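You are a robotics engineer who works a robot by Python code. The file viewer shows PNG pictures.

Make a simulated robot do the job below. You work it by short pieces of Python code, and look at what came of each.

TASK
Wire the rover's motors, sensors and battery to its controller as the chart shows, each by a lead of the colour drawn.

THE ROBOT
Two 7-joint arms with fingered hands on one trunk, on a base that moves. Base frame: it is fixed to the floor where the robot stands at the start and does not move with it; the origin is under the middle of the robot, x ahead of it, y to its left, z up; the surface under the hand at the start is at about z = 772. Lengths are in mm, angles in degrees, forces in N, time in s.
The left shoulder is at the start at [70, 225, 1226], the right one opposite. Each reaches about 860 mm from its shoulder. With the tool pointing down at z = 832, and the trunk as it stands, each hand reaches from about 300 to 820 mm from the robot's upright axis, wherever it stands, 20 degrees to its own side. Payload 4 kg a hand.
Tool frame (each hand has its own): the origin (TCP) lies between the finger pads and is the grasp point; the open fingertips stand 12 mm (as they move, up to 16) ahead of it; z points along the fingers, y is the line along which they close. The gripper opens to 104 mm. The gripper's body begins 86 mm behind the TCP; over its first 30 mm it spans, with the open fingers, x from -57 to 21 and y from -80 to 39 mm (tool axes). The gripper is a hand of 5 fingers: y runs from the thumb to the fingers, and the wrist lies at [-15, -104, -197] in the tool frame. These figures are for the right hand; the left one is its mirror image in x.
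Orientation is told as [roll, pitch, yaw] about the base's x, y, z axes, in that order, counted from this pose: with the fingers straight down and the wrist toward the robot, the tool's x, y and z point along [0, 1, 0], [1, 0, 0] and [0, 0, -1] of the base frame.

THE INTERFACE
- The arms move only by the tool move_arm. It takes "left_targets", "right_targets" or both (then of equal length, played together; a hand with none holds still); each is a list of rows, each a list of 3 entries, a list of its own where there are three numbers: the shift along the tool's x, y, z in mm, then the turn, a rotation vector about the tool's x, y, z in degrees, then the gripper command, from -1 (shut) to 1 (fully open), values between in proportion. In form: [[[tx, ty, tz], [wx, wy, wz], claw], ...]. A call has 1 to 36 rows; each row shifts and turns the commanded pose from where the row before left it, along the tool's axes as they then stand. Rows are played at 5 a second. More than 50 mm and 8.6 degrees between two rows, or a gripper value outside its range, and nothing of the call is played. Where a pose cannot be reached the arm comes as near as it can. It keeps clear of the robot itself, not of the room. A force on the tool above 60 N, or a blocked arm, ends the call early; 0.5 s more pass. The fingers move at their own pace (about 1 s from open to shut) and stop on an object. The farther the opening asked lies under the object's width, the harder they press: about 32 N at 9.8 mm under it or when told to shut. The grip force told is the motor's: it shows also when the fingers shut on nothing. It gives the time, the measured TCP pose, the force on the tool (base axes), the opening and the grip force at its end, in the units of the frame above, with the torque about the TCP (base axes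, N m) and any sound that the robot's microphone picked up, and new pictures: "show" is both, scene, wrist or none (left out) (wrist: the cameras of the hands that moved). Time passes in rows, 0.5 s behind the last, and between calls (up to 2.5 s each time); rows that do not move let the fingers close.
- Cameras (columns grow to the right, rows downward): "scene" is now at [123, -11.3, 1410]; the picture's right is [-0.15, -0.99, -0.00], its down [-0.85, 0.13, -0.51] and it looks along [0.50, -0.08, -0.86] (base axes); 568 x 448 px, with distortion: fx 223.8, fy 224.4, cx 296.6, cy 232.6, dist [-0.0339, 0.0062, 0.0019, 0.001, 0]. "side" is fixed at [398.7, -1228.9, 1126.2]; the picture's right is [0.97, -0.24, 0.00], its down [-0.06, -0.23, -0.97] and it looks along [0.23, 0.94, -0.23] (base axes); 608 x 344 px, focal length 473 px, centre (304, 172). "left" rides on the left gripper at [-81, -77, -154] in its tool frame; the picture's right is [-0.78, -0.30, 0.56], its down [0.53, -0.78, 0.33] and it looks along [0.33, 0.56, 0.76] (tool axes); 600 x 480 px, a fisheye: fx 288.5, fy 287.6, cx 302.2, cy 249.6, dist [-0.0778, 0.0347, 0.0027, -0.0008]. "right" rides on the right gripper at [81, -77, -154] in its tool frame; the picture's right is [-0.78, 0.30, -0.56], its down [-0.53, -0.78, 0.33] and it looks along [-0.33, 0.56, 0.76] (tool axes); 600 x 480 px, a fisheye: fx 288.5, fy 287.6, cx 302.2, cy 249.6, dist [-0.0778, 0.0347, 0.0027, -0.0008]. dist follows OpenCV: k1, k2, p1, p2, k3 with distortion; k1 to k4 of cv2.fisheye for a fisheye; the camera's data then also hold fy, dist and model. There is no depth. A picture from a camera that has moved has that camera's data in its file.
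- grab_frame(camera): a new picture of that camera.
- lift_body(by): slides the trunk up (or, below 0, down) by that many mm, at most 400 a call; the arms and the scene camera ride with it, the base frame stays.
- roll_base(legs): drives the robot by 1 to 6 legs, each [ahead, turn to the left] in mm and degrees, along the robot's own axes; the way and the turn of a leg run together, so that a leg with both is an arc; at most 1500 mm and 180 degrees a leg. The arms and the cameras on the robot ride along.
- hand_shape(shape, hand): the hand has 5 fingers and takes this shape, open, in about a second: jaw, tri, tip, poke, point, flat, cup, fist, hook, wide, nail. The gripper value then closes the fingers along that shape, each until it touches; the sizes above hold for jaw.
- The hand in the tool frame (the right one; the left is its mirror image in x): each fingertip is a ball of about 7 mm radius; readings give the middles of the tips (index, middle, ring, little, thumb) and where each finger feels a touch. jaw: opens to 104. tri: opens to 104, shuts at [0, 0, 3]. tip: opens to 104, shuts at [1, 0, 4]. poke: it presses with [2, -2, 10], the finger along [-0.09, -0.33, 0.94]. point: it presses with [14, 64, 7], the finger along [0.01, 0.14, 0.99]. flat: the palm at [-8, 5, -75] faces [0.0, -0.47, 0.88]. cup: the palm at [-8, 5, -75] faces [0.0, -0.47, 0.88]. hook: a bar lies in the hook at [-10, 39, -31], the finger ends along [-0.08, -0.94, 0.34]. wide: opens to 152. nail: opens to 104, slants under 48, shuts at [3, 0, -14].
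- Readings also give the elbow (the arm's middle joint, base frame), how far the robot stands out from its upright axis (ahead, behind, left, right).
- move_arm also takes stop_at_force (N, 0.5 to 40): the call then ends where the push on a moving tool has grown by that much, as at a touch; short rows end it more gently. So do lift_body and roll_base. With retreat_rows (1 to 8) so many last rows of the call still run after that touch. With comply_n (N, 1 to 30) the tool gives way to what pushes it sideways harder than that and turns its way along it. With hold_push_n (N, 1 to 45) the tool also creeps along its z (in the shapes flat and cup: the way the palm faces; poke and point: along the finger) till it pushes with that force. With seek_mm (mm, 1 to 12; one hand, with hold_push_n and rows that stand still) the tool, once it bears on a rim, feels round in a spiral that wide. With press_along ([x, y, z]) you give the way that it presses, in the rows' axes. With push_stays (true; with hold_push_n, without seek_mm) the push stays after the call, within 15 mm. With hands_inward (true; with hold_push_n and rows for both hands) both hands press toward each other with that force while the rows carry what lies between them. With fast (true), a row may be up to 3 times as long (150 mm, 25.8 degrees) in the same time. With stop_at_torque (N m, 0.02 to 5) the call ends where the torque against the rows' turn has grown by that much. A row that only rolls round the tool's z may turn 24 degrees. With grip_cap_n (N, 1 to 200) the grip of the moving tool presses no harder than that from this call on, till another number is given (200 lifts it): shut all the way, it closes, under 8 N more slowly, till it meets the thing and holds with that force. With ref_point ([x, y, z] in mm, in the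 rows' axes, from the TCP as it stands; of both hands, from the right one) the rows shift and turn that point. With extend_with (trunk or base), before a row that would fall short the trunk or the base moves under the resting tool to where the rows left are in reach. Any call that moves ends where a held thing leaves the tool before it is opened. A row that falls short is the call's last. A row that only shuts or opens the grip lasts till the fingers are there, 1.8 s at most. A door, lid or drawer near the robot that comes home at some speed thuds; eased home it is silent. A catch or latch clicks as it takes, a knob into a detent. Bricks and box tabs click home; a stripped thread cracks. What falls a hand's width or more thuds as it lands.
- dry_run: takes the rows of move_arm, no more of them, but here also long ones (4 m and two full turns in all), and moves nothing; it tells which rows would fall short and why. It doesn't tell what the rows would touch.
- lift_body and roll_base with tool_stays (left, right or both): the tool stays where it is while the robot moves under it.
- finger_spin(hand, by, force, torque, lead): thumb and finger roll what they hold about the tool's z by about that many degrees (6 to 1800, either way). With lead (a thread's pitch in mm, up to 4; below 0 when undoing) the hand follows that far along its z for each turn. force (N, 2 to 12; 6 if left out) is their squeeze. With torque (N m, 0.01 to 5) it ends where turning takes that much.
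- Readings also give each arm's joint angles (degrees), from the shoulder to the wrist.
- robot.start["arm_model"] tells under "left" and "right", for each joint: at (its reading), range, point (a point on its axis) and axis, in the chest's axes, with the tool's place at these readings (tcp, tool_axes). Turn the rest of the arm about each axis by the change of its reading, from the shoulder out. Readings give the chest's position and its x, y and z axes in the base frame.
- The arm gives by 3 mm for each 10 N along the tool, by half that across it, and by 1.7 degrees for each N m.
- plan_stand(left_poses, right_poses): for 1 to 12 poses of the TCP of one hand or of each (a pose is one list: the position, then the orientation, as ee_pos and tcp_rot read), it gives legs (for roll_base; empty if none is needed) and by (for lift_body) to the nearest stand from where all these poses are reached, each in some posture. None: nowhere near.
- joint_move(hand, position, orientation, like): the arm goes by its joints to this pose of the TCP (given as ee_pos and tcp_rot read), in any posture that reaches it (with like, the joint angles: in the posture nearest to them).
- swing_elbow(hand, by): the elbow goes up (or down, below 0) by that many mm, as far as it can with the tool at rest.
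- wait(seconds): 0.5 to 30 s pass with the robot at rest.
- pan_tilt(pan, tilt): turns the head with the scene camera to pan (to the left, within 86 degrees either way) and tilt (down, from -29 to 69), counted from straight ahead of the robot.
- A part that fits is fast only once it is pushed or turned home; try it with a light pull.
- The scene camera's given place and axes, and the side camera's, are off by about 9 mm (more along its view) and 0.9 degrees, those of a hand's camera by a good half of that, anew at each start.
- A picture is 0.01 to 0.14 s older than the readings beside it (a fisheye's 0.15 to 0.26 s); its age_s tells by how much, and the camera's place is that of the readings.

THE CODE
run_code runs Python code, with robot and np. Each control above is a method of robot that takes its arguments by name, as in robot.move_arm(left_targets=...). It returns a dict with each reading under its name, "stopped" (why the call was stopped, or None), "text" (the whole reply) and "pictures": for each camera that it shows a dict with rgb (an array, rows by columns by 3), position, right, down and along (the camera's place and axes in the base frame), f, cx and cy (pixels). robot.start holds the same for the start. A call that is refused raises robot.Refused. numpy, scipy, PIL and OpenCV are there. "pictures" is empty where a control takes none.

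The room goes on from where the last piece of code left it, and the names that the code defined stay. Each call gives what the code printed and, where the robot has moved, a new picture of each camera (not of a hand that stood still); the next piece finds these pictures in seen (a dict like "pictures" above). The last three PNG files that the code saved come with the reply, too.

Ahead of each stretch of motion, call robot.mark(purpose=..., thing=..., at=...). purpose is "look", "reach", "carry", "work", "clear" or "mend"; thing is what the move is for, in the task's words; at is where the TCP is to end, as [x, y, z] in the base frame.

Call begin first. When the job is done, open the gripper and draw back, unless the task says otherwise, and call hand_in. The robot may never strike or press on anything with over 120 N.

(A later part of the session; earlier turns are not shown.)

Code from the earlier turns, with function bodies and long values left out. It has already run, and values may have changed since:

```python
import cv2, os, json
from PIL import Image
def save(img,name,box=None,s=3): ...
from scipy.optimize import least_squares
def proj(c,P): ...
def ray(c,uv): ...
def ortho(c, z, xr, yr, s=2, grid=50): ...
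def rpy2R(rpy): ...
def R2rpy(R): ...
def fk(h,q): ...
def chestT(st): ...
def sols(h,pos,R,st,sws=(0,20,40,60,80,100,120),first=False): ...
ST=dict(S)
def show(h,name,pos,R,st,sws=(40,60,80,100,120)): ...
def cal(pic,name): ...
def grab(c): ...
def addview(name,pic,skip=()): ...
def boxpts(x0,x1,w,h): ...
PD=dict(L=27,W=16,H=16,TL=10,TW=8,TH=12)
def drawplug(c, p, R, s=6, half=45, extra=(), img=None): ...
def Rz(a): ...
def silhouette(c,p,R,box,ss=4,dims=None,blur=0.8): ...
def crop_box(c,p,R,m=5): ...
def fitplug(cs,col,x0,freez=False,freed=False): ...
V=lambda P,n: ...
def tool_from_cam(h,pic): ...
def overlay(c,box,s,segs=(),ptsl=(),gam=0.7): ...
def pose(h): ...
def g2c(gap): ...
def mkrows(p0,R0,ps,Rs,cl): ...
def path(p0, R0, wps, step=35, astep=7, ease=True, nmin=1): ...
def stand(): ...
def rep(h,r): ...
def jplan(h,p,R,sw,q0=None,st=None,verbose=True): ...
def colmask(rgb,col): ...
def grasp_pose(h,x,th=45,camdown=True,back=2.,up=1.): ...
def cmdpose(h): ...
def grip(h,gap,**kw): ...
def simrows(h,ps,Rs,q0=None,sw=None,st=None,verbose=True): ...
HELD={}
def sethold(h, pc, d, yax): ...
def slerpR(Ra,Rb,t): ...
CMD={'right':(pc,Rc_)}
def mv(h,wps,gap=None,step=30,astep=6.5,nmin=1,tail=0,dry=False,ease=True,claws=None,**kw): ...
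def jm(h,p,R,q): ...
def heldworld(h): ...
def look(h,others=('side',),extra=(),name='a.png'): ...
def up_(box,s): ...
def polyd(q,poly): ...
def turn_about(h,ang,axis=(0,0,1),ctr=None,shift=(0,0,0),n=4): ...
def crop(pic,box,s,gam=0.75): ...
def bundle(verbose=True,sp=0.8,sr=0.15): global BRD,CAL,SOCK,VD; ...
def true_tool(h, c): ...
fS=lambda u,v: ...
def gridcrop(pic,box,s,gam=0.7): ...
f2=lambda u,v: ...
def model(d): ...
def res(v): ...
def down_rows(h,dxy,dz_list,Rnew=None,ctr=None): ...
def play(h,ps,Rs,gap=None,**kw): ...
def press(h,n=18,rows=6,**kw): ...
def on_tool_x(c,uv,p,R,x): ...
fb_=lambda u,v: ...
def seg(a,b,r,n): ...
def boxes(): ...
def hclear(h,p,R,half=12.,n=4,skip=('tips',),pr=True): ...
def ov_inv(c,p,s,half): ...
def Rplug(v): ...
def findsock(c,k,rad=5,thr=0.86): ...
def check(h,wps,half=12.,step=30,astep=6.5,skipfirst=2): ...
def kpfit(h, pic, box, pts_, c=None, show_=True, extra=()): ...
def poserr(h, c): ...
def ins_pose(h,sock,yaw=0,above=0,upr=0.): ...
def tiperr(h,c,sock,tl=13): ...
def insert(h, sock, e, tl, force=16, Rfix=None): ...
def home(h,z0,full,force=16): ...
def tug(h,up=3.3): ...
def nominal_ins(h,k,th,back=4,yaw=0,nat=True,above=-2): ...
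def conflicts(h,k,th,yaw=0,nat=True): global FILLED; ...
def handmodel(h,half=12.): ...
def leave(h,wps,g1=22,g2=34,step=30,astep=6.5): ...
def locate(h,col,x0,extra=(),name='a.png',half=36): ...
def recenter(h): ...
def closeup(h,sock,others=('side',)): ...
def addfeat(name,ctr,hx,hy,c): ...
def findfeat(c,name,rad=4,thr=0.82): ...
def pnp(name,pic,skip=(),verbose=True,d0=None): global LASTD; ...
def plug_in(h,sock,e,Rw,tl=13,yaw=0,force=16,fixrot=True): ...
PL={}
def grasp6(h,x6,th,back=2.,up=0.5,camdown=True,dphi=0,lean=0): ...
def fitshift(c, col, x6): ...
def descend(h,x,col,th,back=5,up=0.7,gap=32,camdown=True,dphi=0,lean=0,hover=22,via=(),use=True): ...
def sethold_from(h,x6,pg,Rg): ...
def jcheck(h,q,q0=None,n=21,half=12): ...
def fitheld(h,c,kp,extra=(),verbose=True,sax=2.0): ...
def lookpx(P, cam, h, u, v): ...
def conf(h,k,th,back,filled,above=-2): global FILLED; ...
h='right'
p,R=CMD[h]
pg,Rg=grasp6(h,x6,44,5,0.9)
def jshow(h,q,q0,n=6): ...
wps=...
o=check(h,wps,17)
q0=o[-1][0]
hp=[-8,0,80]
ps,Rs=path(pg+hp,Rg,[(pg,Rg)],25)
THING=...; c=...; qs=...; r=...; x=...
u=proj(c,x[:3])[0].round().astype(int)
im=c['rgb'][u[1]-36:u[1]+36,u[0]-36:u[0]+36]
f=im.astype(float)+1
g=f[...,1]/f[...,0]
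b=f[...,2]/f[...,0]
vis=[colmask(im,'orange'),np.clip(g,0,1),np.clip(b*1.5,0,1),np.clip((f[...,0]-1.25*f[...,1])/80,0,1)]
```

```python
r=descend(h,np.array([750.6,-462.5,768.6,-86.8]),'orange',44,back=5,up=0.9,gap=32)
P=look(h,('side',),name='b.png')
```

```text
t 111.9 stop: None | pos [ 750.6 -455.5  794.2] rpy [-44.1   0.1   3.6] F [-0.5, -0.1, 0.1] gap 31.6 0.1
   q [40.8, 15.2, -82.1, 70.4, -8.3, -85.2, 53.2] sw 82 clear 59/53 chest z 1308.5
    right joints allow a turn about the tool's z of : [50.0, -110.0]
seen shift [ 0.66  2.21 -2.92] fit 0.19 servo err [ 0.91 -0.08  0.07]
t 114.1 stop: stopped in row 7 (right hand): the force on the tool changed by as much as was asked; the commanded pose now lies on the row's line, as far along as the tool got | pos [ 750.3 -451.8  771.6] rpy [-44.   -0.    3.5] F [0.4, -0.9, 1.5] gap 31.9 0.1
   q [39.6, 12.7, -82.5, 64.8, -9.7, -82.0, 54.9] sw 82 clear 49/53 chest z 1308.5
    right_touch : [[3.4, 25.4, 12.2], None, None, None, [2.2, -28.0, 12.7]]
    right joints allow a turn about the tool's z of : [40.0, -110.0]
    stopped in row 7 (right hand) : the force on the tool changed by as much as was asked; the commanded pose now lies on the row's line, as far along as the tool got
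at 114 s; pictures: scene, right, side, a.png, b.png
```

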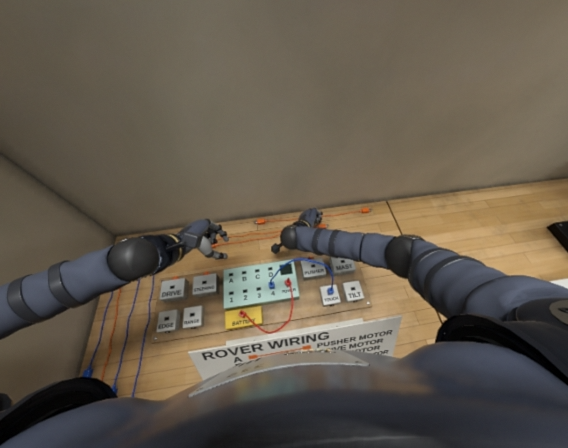

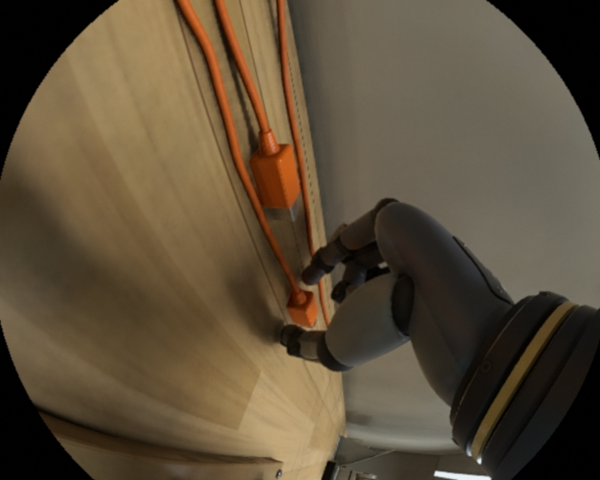

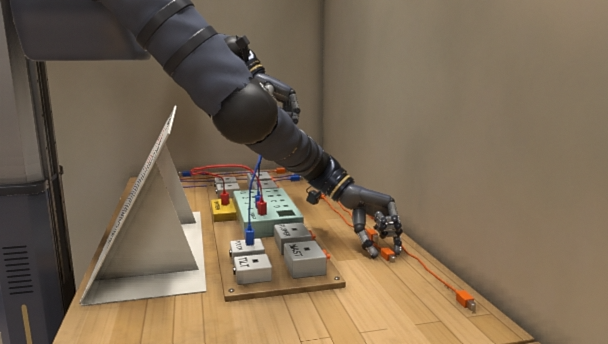

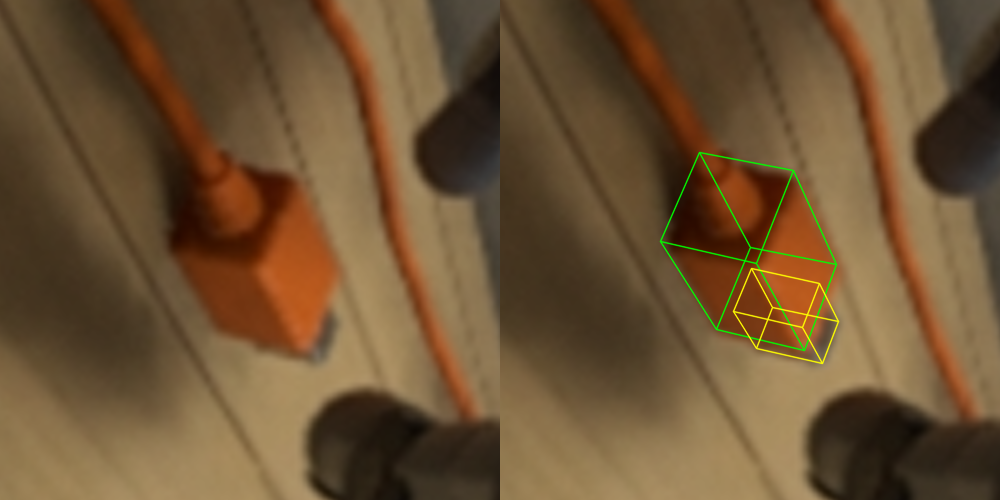

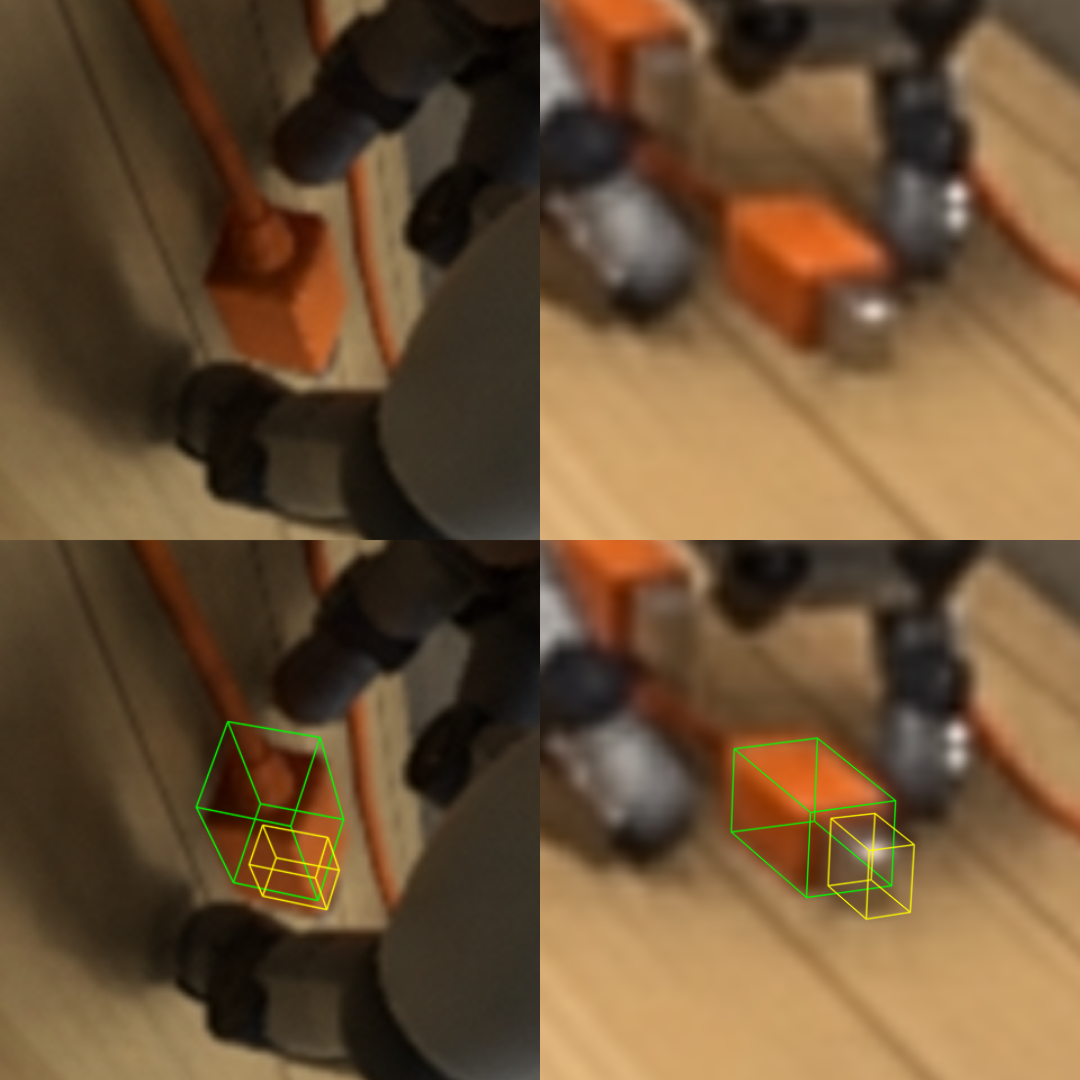

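```python
def fitshift(c,col,x6,freephi=False,wax=1.5):
    R=Rplug(x6[3:]); v=np.zeros(4); ppm=c['f']/np.linalg.norm(c['position']-x6[:3]); k=2*int(np.ceil(3.2*ppm))+1; K=cv2.getStructuringElement(cv2.MORPH_ELLIPSE,(k,k))
    for bl in (2.0,0.7):
        b=crop_box(c,x6[:3]+v[:3],R,7); m=colmask(c['rgb'][b[1]:b[3],b[0]:b[2]],col); m=np.clip(m/max(0.5,np.percentile(m[m>0.3],60) if (m>0.3).any() else 1),0,1).astype(np.float32)
        mo=np.minimum(m,cv2.dilate(cv2.morphologyEx(m,cv2.MORPH_OPEN,K,borderType=cv2.BORDER_CONSTANT,borderValue=0),np.ones((3,3))))
        if bl>1: m=cv2.GaussianBlur(m,(0,0),1.8); mo=cv2.GaussianBlur(mo,(0,0),1.8)
        d=dict(PD,W=14.4,H=14.0,L=26.5); ax=ray(c,proj(c,x6[:3])[0])
        def res(w):
            w=w-10; s=silhouette(c,x6[:3]+w[:3],Rz(w[3])@R,b,dims=d,blur=bl)
            return np.r_[(np.maximum(0,s-m)-np.maximum(0,mo-s)).ravel(),wax*(w[:3]@ax),w[3]*(0.1 if freephi else 3)]
        so=least_squares(res,v+10,diff_step=0.04,max_nfev=25); v=so.x-10
    return (v if freephi else v[:3]),np.sqrt(np.mean(so.fun**2))
c=V(P,'right'); x6=np.array([750.6,-462.5,768.6,0,0,-86.8]); v,ft=fitshift(c,'orange',x6); print(v,ft,fitshift(c,'orange',x6,True))
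Image.fromarray(np.hstack(drawplug(c,x6[:3]+v,Rplug(x6[3:]),10,30))).save('a.png')
print(CMD[h][0],pose(h)[0],ST['right_fingertips'])
```

```text
[ 0.17  0.37 -0.53] 0.08384456977192546 (array([ 0.17,  0.38, -0.53,  0.21]), np.float64(0.08394449624857228))
[ 749.61 -453.24  770.85] [ 750.35 -451.79  771.59] [[0.8, 23.6, 4.4], [-9.0, -4.5, -47.3], [-25.3, -6.8, -55.4], [-35.8, -7.3, -62.1], [-0.7, -24.5, 3.4]]
at 114 s; pictures: a.png
```

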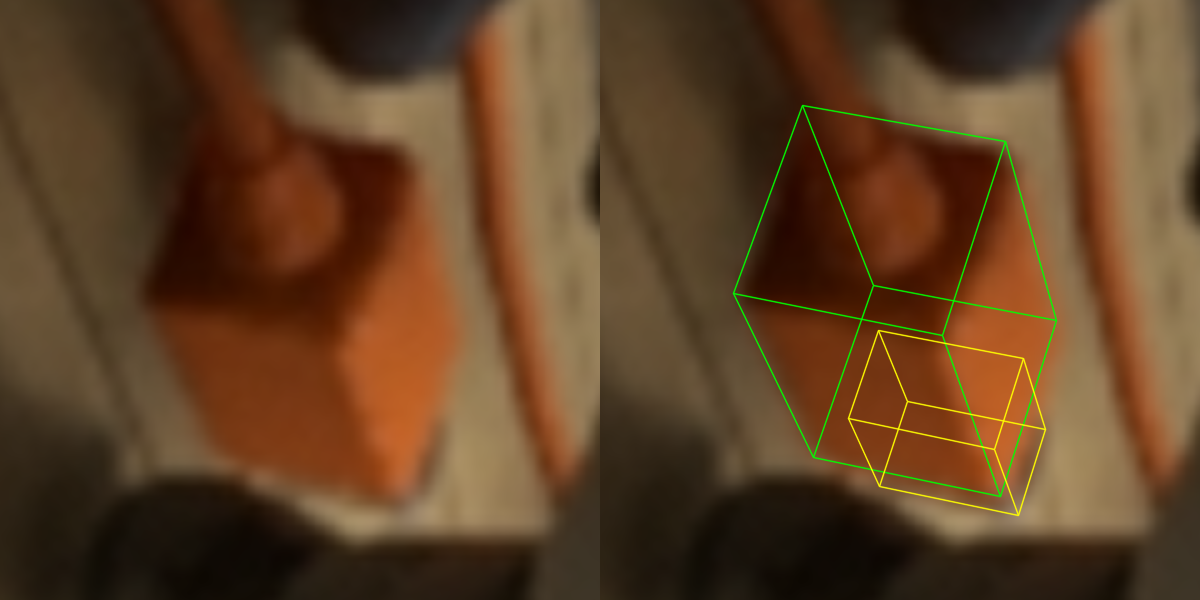

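```python
x6=np.array([750.8,-462.6,768.6,0,0,-86.7]); pg,Rg=grasp6(h,x6,44,6,1.2); print(pg)
robot.mark(purpose='reach',thing=THING,at=pg.tolist())
pg2=pg-[0.7,0,0]
r=play(h,[pg2],[Rg],gap=26); r=grip(h,0); sethold_from(h,x6,pose(h)[0],Rg); recenter(h); print(HELD[h])
P=look(h,('side',))
```

```text
[ 749.83 -454.5   772.45]
t 114.7 stop: None | pos [ 750.2 -453.4  772.9] rpy [-43.8   0.5   3.6] F [0.5, 0.2, 0.4] gap 25.7 5.2
   q [39.7, 13.1, -82.2, 65.4, -9.2, -82.2, 54.3] sw 82 clear 50/53 chest z 1308.5
    right_touch : [[1.9, 8.4, 2.7], None, None, None, [0.7, -8.1, 0.6]]
    right joints allow a turn about the tool's z of : [50.0, -110.0]
t 115.6 stop: None | pos [ 750.1 -453.5  773.1] rpy [-43.8   0.5   3.6] F [0.2, 1.3, 0.3] gap 16.1 32.2
   q [39.7, 13.1, -82.2, 65.4, -9.2, -82.2, 54.3] sw 82 clear 50/53 chest z 1308.5
    left_mean force : [0.03, 0.06, 0.26]
    right_mean force : [0.03, 0.02, -0.01]
    right_touch : [[0.5, 7.8, 2.2], None, None, None, [0.4, -6.6, 0.3]]
    right joints allow a turn about the tool's z of : [50.0, -110.0]
   tips [1.0, 11.9, 2.9] [-1.2, -12.1, 0.9]
(array([-3.5 , -0.1 ,  9.57]), array([[-0.72,  0.  , -0.69],
       [ 0.  ,  1.  ,  0.  ],
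       [ 0.69, -0.  , -0.72]]))
at 116 s; pictures: scene, right, side, a.png
```

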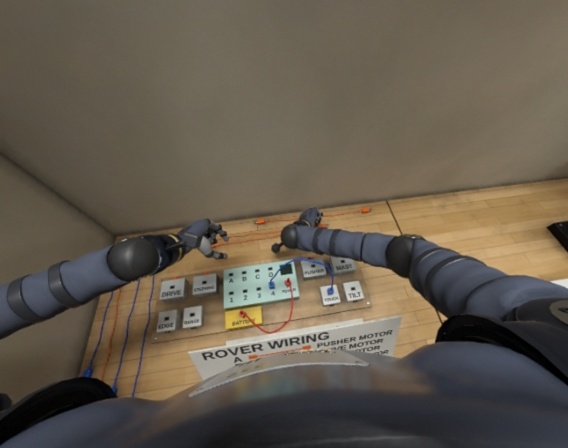

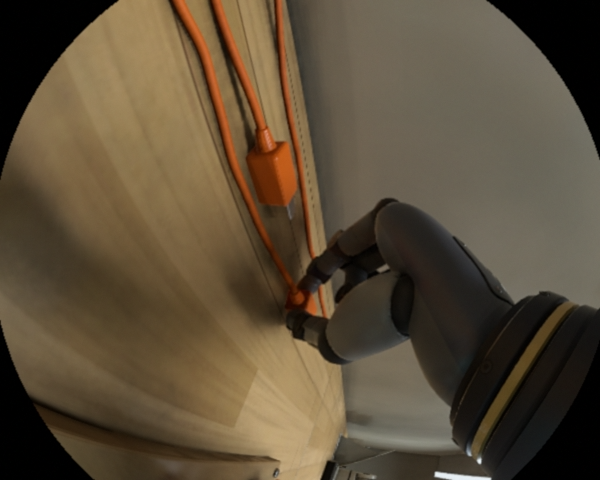

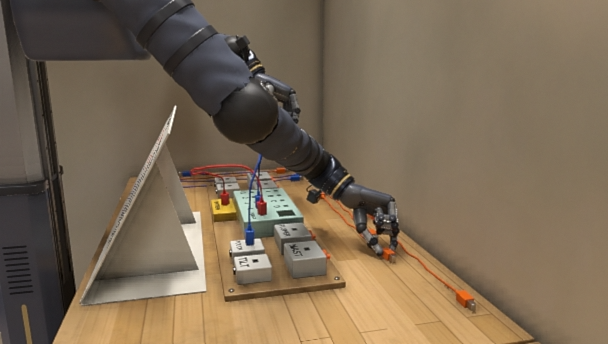

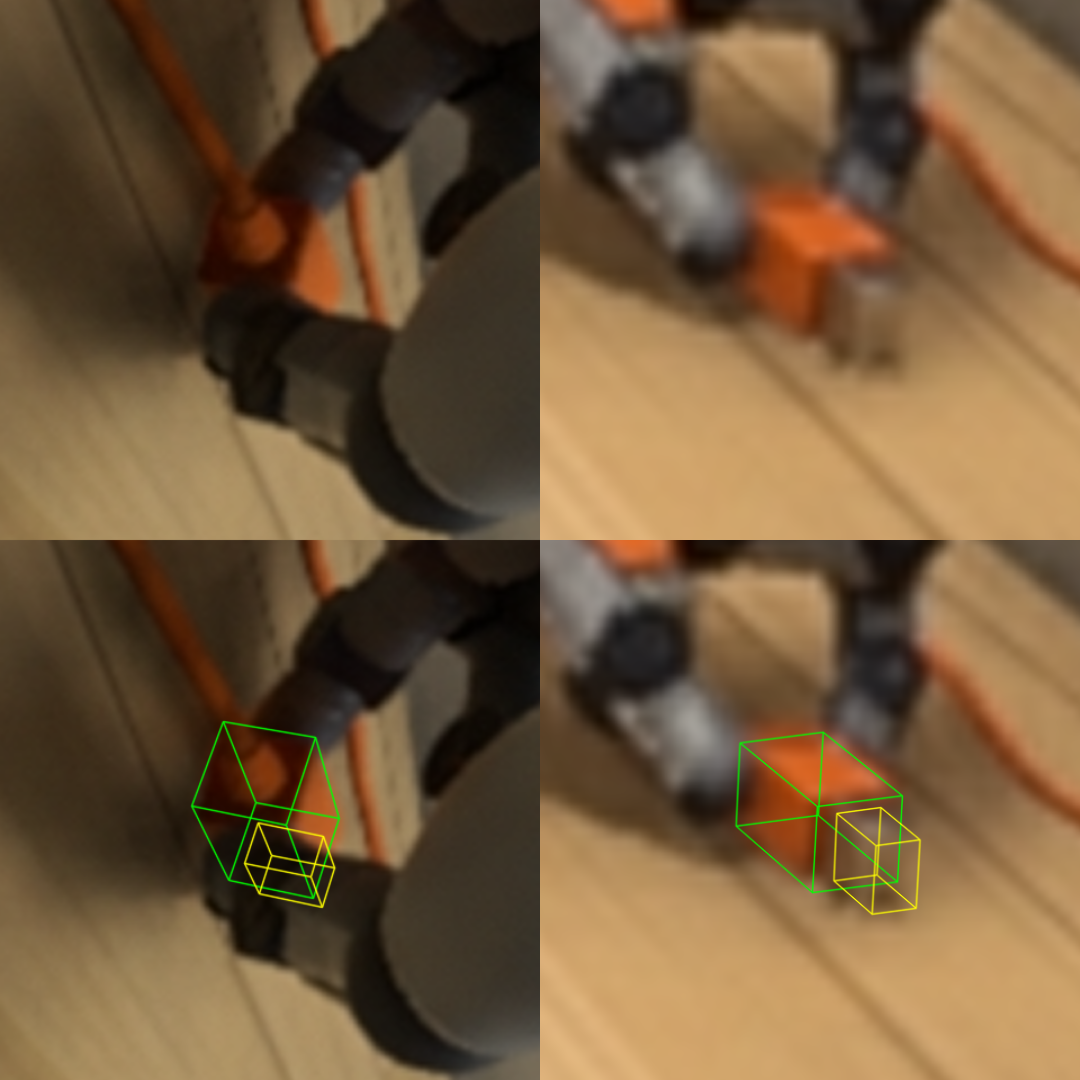

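```python
pi,Ri=ins_pose(h,'MAST',0,22); print(pi,R2rpy(Ri))
p,R=CMD[h]
wps=[(p+[-2,0,35],slerpR(R,Ri,0.06)),(np.array([738,-462,845.]),slerpR(R,Ri,0.5)),(np.array([728,-470,862.]),Ri)]
o=check(h,wps,5)
for q,ok,sw,cl in o[::3]: print(q.round(),ok,round(sw),np.round(cl))
ps,Rs=path(wps[-1][0],Ri,[(pi+[20,0,10],Ri),(pi,Ri),(pi-[0,0,22],Ri)],20); o2=simrows(h,ps,Rs,q0=o[-1][0])
```

```text
[ 584.73 -495.76  853.51] [46.  0.  0.]
n 16 ok True end [ 34.  53. -69.  87. 106. -11.   8.] sw 76 clear min [57. 55.] end [169.  72.] maxstep 28.0 min|j6| 9.0
every row is in reach
hand min (('thumb', 'table'), np.float64(54.65388693035561)) row 2 of 16
other arm 176
[ 40.  16. -81.  71.  -8. -84.  54.] True 81 [57. 55.]
[ 39.  27. -73.  89.   1. -79.  55.] True 76 [88. 59.]
[ 36.  37. -66.  96.  13. -65.  58.] True 72 [115.  62.]
[ 32.  45. -60.  98.  26. -47.  59.] True 69 [135.  65.]
[ 31.  51. -61.  94.  48. -26.  53.] True 71 [157.  69.]
[ 34.  53. -69.  87. 106. -11.   8.] True 76 [169.  72.]
n 10 ok True end [ -6.  60. -40. 102. 113.  -8. -14.] sw 71 clear min [107.  82.] end [108. 215.] maxstep 8.0 min|j6| 3.0
at 116 s; pictures: scene, side
```

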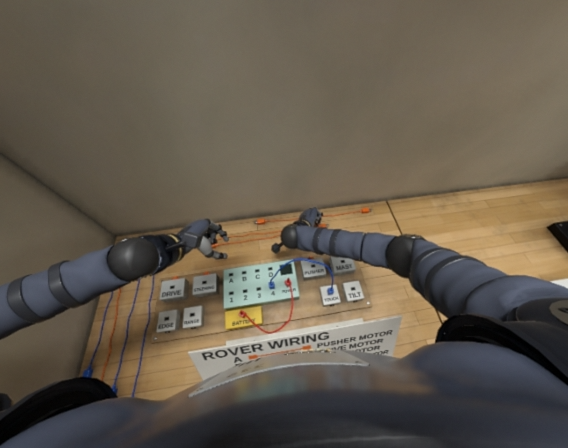

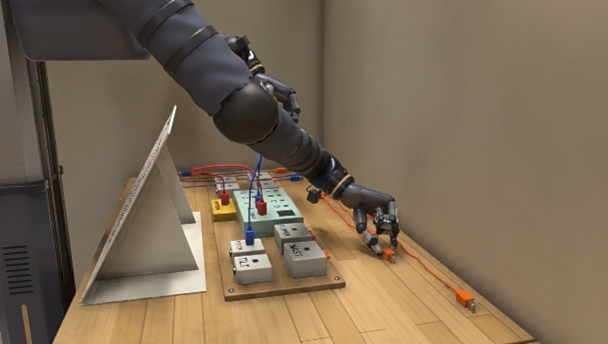

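```python
for sw,q,c_,w_ in sols(h,pi,Ri,stand(),(30,40,50,60,70,80,90,100,110)): print(sw,q.round(),round(c_))
wps=[(p+[-2,0,35],slerpR(R,Ri,0.06)),(np.array([738,-462,850.]),slerpR(R,Ri,0.45)),(np.array([735,-465,866.]),slerpR(R,Ri,0.75))]
o=check(h,wps,5); q0=o[-1][0]
pw=np.array([690,-480,875.])
qs=jplan(h,pw,Ri,45,q0=q0); jshow(h,qs[0],q0)
ps,Rs=path(pw,Ri,[(pi+[20,0,10],Ri),(pi,Ri),(pi-[0,0,22],Ri)],20); o2=simrows(h,ps,Rs,q0=qs[0])
# left arm for the other end
hl='left'
for xx in ([735,-135,768.6,0,0,87],):
    pgl,Rgl=grasp6(hl,np.array(xx),42,5,1.2); show(hl,'O2l',pgl,Rgl,stand(),(50,60,70,80,100,120)); hclear(hl,pgl,Rgl,16)
```

```text
30 [-22.  32.   0. 106.  77. -42.  -1.] 96
40 [-22.  40.  -7. 106.  81. -33.   1.] 107
50 [-20.  48. -14. 106.  85. -25.   4.] 107
60 [-16.  55. -24. 106.  89. -17.   5.] 107
70 [ -9.  62. -36. 106.  97.  -9.   3.] 107
90 [ 24.  70. -79. 106.  82.   8.  29.] 107
100 [  47.   70. -106.  106.   90.   16.   27.] 107
110 [  65.   66. -130.  106.   95.   24.   28.] 107
n 12 ok True end [ 31.  49. -58.  97.  38. -36.  56.] sw 69 clear min [57. 55.] end [150.  65.] maxstep 9.0 min|j6| 36.0
every row is in reach
hand min (('thumb', 'table'), np.float64(57.799949897250485)) row 2 of 12
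other arm 175
[  3.  43. -23.  95.  78. -33.  13.] min clear [125.  65.] tcp [[735, -465, 866], [723, -458, 864], [713, -455, 865], [704, -458, 868], [697, -466, 871], [690, -480, 875]]
[   3.   43.  -23.   95. -102.   33. -167.] min clear [125.  40.] tcp [[735, -465, 866], [795, -507, 900], [827, -519, 970], [806, -484, 1017], [747, -446, 980], [690, -480, 875]]
  tcp [ 735. -465.  866.] cam [ 648. -452. 1053.] wrist [ 631. -559. 1040.]
  tcp [ 723. -458.  864.] cam [ 642. -461. 1054.] wrist [ 626. -567. 1034.]
  tcp [ 713. -455.  865.] cam [ 636. -474. 1055.] wrist [ 620. -579. 1026.]
  tcp [ 704. -458.  868.] cam [ 628. -492. 1056.] wrist [ 611. -593. 1018.]
  tcp [ 697. -466.  871.] cam [ 617. -514. 1055.] wrist [ 600. -611. 1010.]
  tcp [ 690. -480.  875.] cam [ 605. -538. 1054.] wrist [ 586. -632. 1001.]
n 8 ok True end [-18.  47. -18. 102.  90. -23.  -3.] sw 51 clear min [107. 120.] end [108. 215.] maxstep 6.0 min|j6| 23.0
l O2l 50:2/68 60:23/68 70:45/68 80:66/68 100:102/68 120:132/68 [ 38.  11. -81.  67. -10. -86.  56.]
thumb/table 7, index/table 9, cam/ctrl 19, bracket/ctrl 27
at 116 s; pictures: scene, side
```

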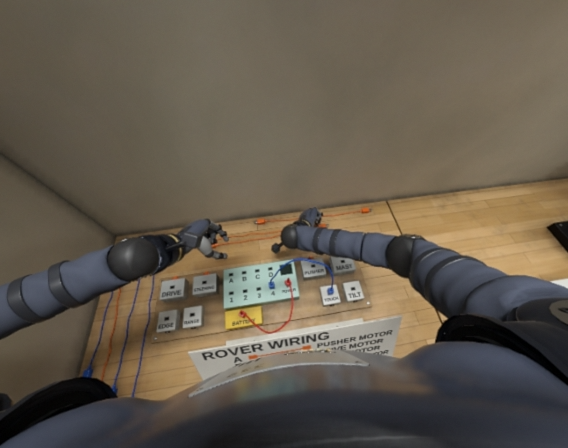

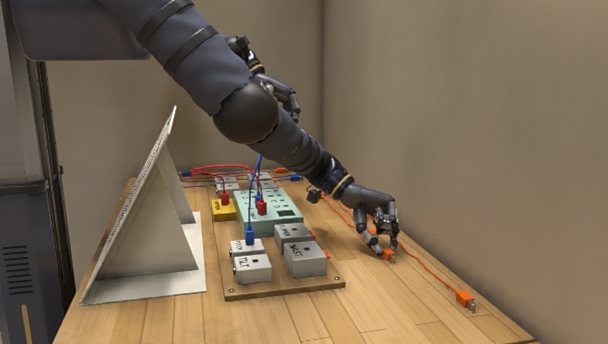

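```python
robot.mark(purpose='carry',thing=THING,at=wps[-1][0].tolist())
r=mv(h,wps)
P={c:grab(c) for c in('scene','side','left','right')}
save(P['scene']['rgb'],'a.png',(130,160,420,330),4); save(P['side']['rgb'],'b.png',(200,100,500,320),4)
save(P['right']['rgb'],'c.png',None,2)
```

```text
t 118.3 stop: None | pos [ 734.2 -464.7  866.7] rpy [23.6 -0.2  0.9] F [0.2, -0.2, -0.3] gap 15.8 32.0
   q [31.0, 48.6, -58.0, 96.5, 39.3, -36.4, 55.1] sw 68 clear 151/64 chest z 1308.7
    right_touch : [[1.2, 8.7, 2.2], None, None, None, [-0.3, -7.8, 1.9]]
    right joints allow a turn about the tool's z of : [160.0, -20.0]
at 118 s; pictures: scene, right, side, a.png, b.png, c.png
```

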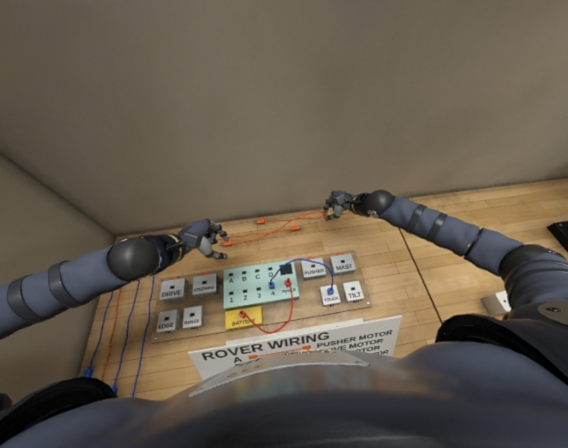

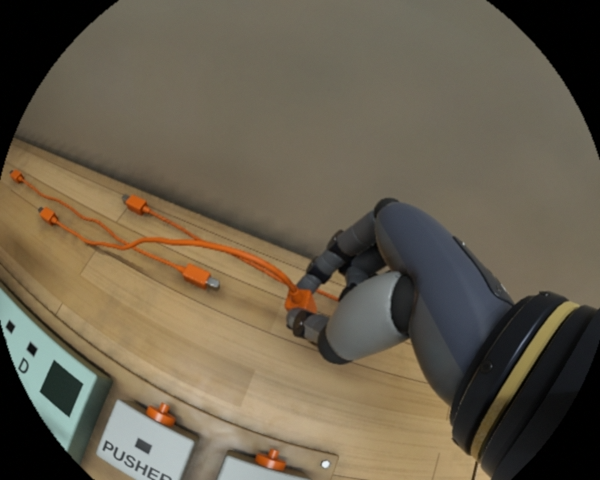

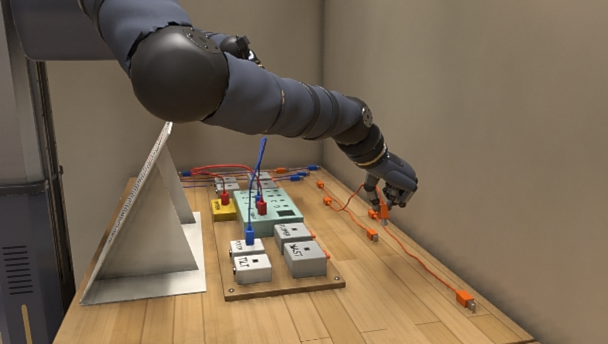

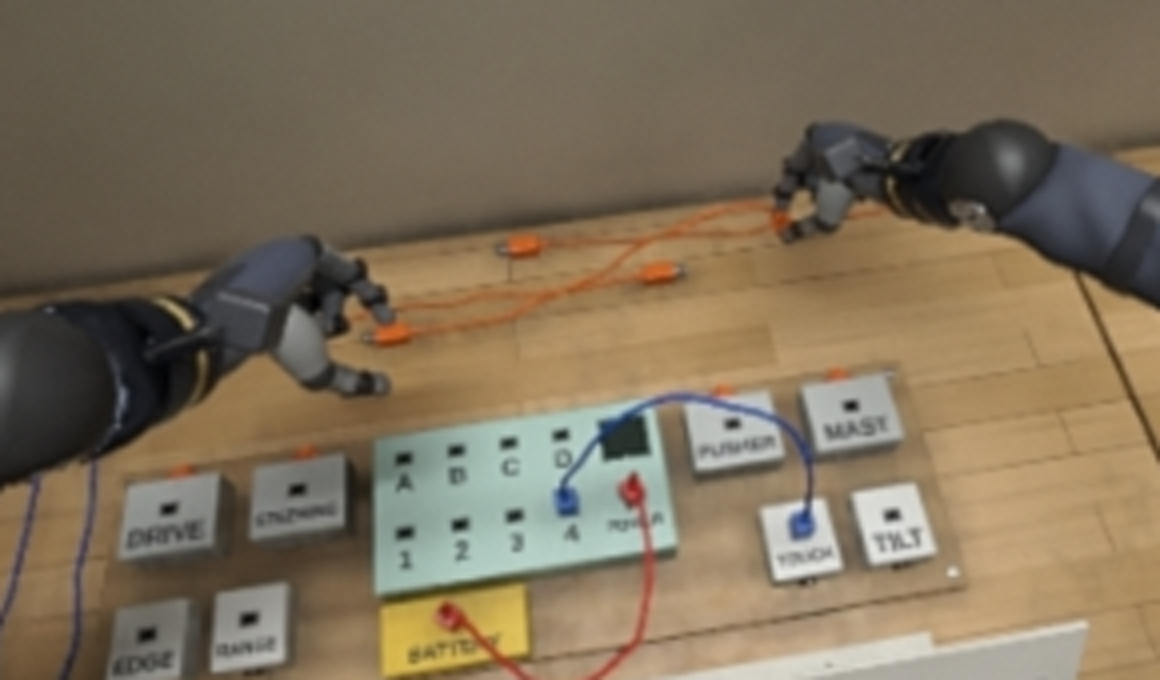

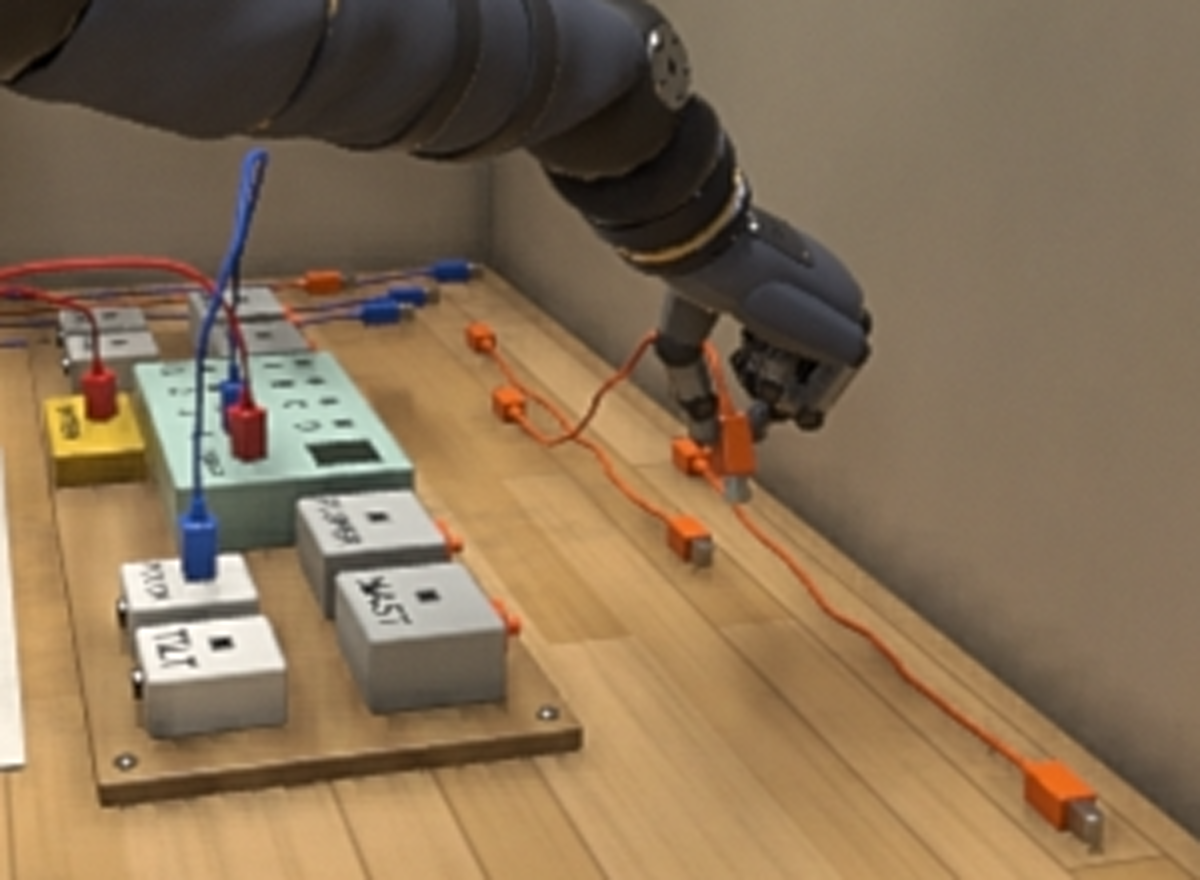

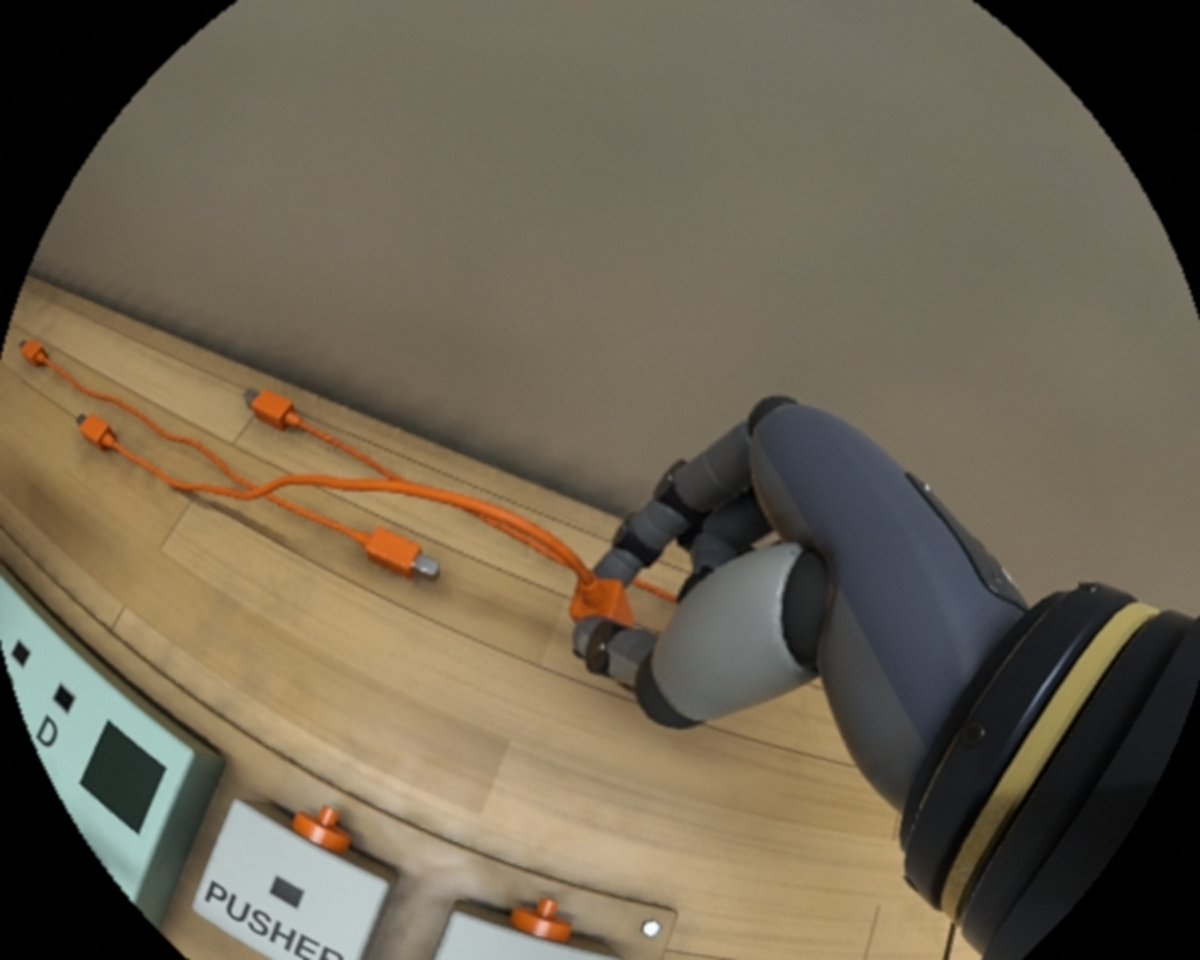

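```python
cr=pnp('right',P['right']); cs=[cr,V(P,'side'),V(P,'scene')]
x,d,e=fitplug(cs,'orange',[735,-115,768.6,88]); print(x,e)
Image.fromarray(np.vstack([ortho(c_,764,(690,840),(-300,100),s=3) for c_ in (cr,V(P,'scene'))])).save('a.png')
h='left'; x6=np.r_[x[:3],0,0,x[3]]; pg,Rg=grasp6(h,x6,42,5,1.3); print(pg,R2rpy(Rg)); hclear(h,pg,Rg,14)
p,R=CMD[h]; wps=[(np.array([690,-135,935.]),slerpR(R,Rg,0.6)),(pg+[-5,0,75],Rg)]
o=check(h,wps+[(pg,Rg)],16)
```

```text
pnp right 6 ['D', 'PUSH'] [-1.12 -0.34  1.97  0.05  0.43 -0.13] res med 0.07 max 0.58
[ 735.93 -105.37  768.6    85.51] 0.14402333
[ 735.38 -112.4   772.63] [42.    0.   -4.49]
thumb/table 7, index/table 9, cam/ctrl 18, bracket/ctrl 25
n 14 ok True end [ 48.  16. -99.  72.   3. -84.  66.] sw 98 clear min [112.  40.] end [112.  69.] maxstep 8.0 min|j6| 54.0
every row is in reach
hand min (('thumb', 'table'), np.float64(6.800010890440376)) row 13 of 14
other arm 144
at 118 s; pictures: scene, side, a.png
```

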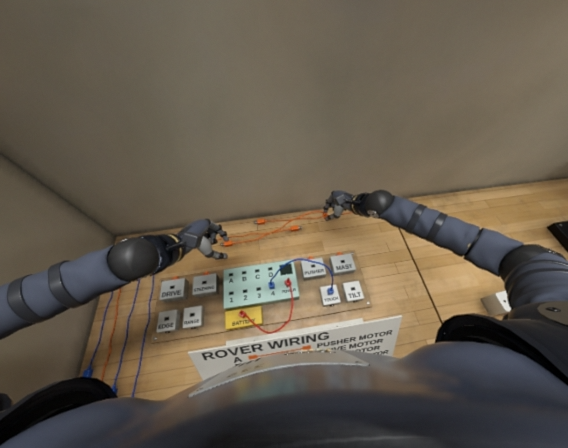

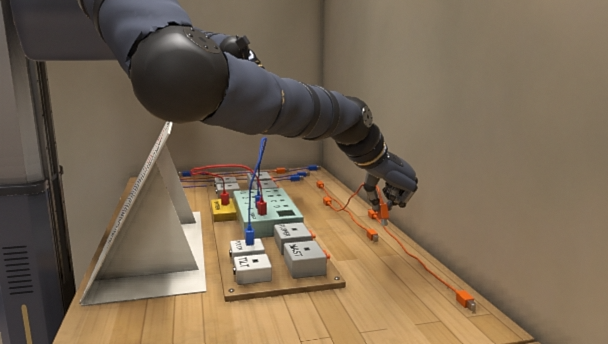

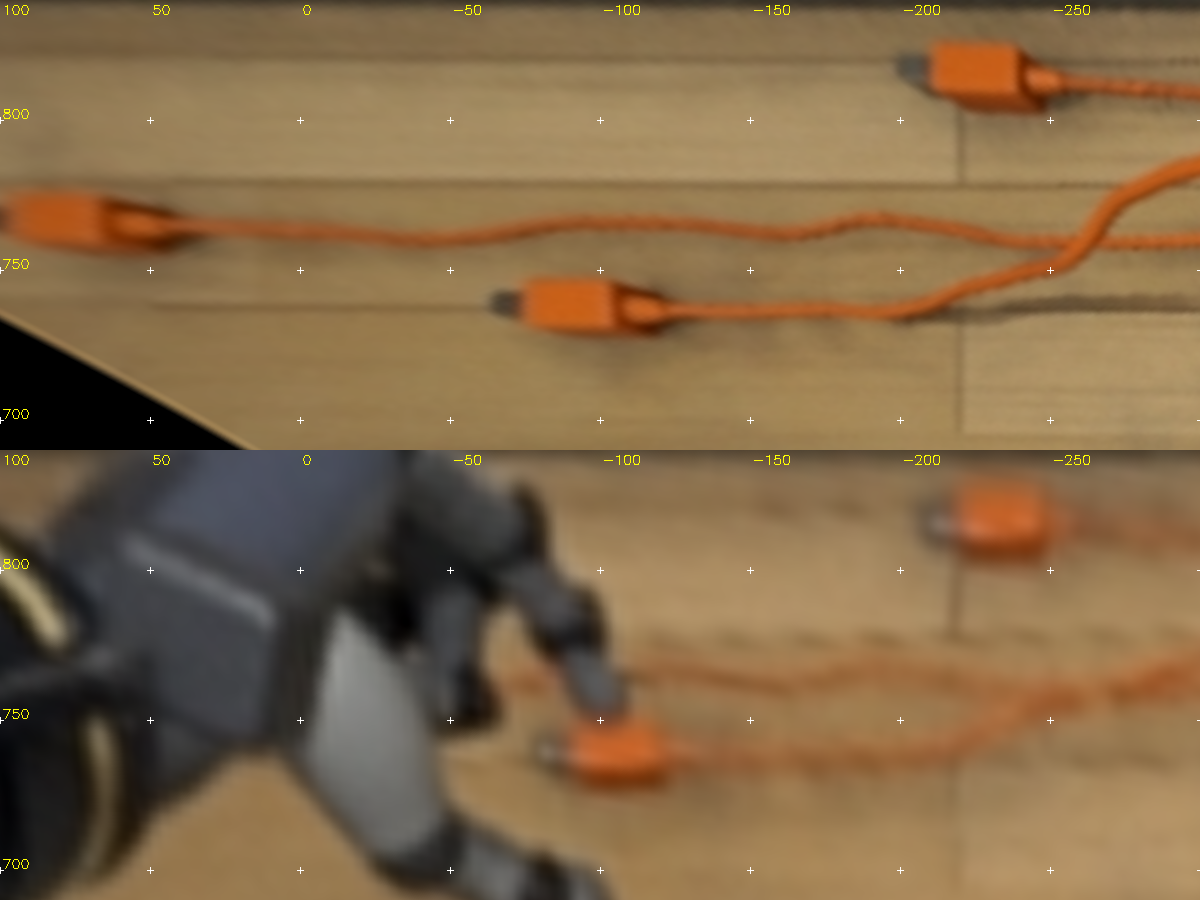

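```python
x6=np.array([735.8,-104.5,768.6,0,0,89]); pg,Rg=grasp6(h,x6,42,5,1.3)
wps=[(np.array([690,-135,935.]),slerpR(R,Rg,0.6)),(pg+[-4,0,70],Rg),(pg+[0,0,24],Rg)]
robot.mark(purpose='reach',thing=THING,at=pg.tolist())
r=mv(h,wps,gap=27)
def hoverfit(h,col,x6,s=8,half=34):
    pic=grab(h); c=cal(pic,h); v,ft=fitshift(c,col,x6,True); e=pose(h)[0]-CMD[h][0]; print('seen shift',v,'fit %.2f'%ft,'servo err',e)
    xx=np.r_[x6[:3]+v[:3],x6[3:5],x6[5]+v[3]]
    Image.fromarray(np.hstack(drawplug(c,xx[:3],Rplug(xx[3:]),s,half))).save('a.png'); return xx,e,c
xx,e,c=hoverfit(h,'orange',x6)
```

```text
t 121.5 stop: None | pos [ 734.2 -112.5  793.7] rpy [42.2  0.3 -0.7] F [-0.9, -0.3, 0.2] gap 26.5 0.1
   q [49.9, 16.6, -98.0, 74.4, 6.2, -89.6, 66.4] sw 98 clear 119/68 chest z 1308.6
    right_touch : [[1.8, 9.6, 2.0], None, None, None, [3.2, -6.9, 1.1]]
    left joints allow a turn about the tool's z of : [120.0, -60.0]
seen shift [ 1.22 -3.02 -2.33  5.4 ] fit 0.13 servo err [-1.5  -0.9  -2.88]
at 121 s; pictures: scene, left, side, a.png
```

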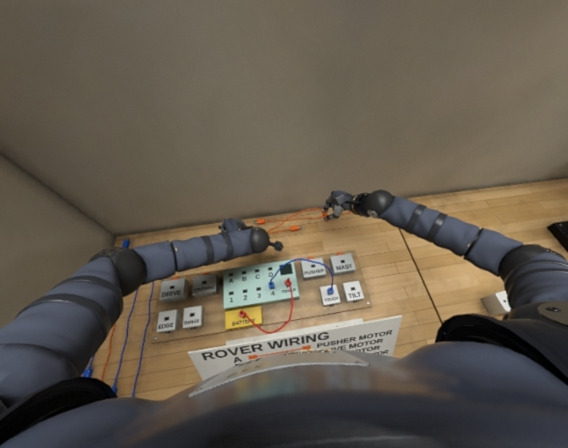

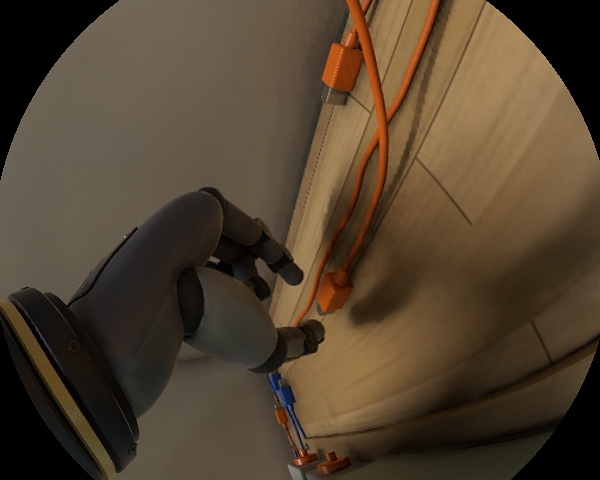

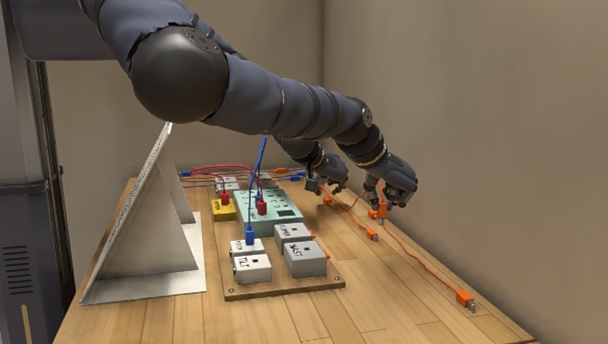

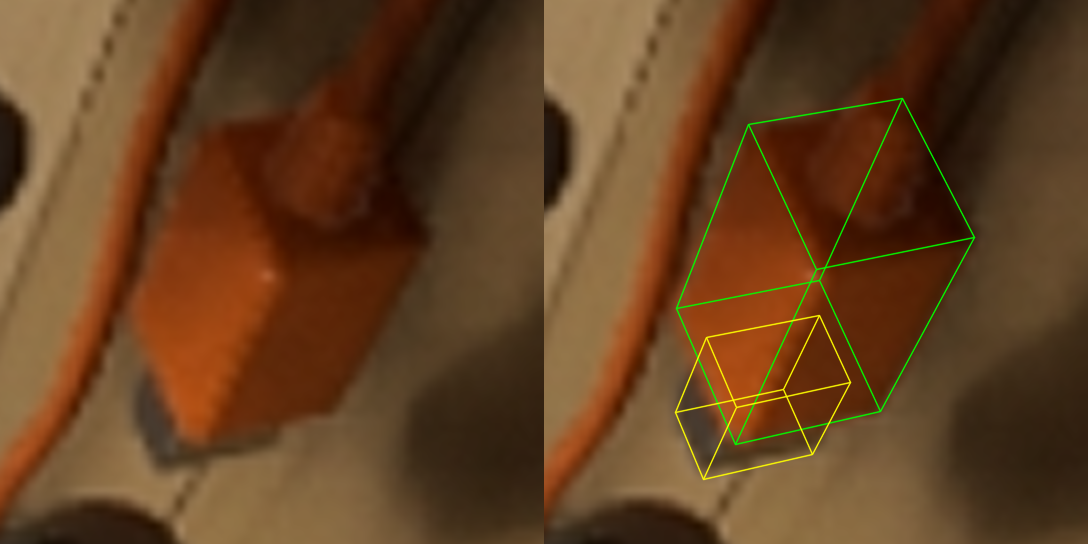

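```python
def godown(h,xx,e,th,back=5,up=1.3,az=None,lean=0,ke=0.9,gap=None):
    x=xx.copy()
    if az is not None: x[5]=az
    pg,Rg=grasp6(h,x,th,back,up,True,0,lean); robot.mark(purpose='reach',thing=THING,at=(pg-e*ke).tolist())
    r=mv(h,[(pg-e*ke,Rg)],step=5,stop_at_force=4,gap=gap)
    pic=grab(h); c=cal(pic,h); v,ft=fitshift(c,LCOL,x); x[:3]+=v; p,R=pose(h); sethold_from(h,x,p,R)
    pg,_=grasp6(h,x,th,back,up,True,0,lean); print('now: shift',v,'fit %.2f'%ft,'still to go',pg-p)
    Image.fromarray(np.hstack(drawplug(c,x[:3],Rplug(x[3:]),6,45))).save('a.png'); return x,pg-p,r
LCOL='orange'
x,d,r=godown(h,xx+[-0.5,0,0,0,0,0],e,42,az=90.5)
```

```text
t 123.2 stop: None | pos [ 737.8 -114.9  772.5] rpy [42.2  0.4  0.9] F [0.1, 0.8, 0.2] gap 26.5 0.1
   q [48.1, 13.6, -97.5, 67.4, 5.7, -86.9, 67.4] sw 97 clear 106/62 chest z 1308.6
    right_touch : [[0.6, 8.2, 1.7], None, None, None, [2.0, -7.6, 2.3]]
    left joints allow a turn about the tool's z of : [120.0, -50.0]
now: shift [ 0.61 -0.71  0.64] fit 0.23 still to go [-0.6  -0.35 -1.55]
at 123 s; pictures: scene, left, side, a.png
```

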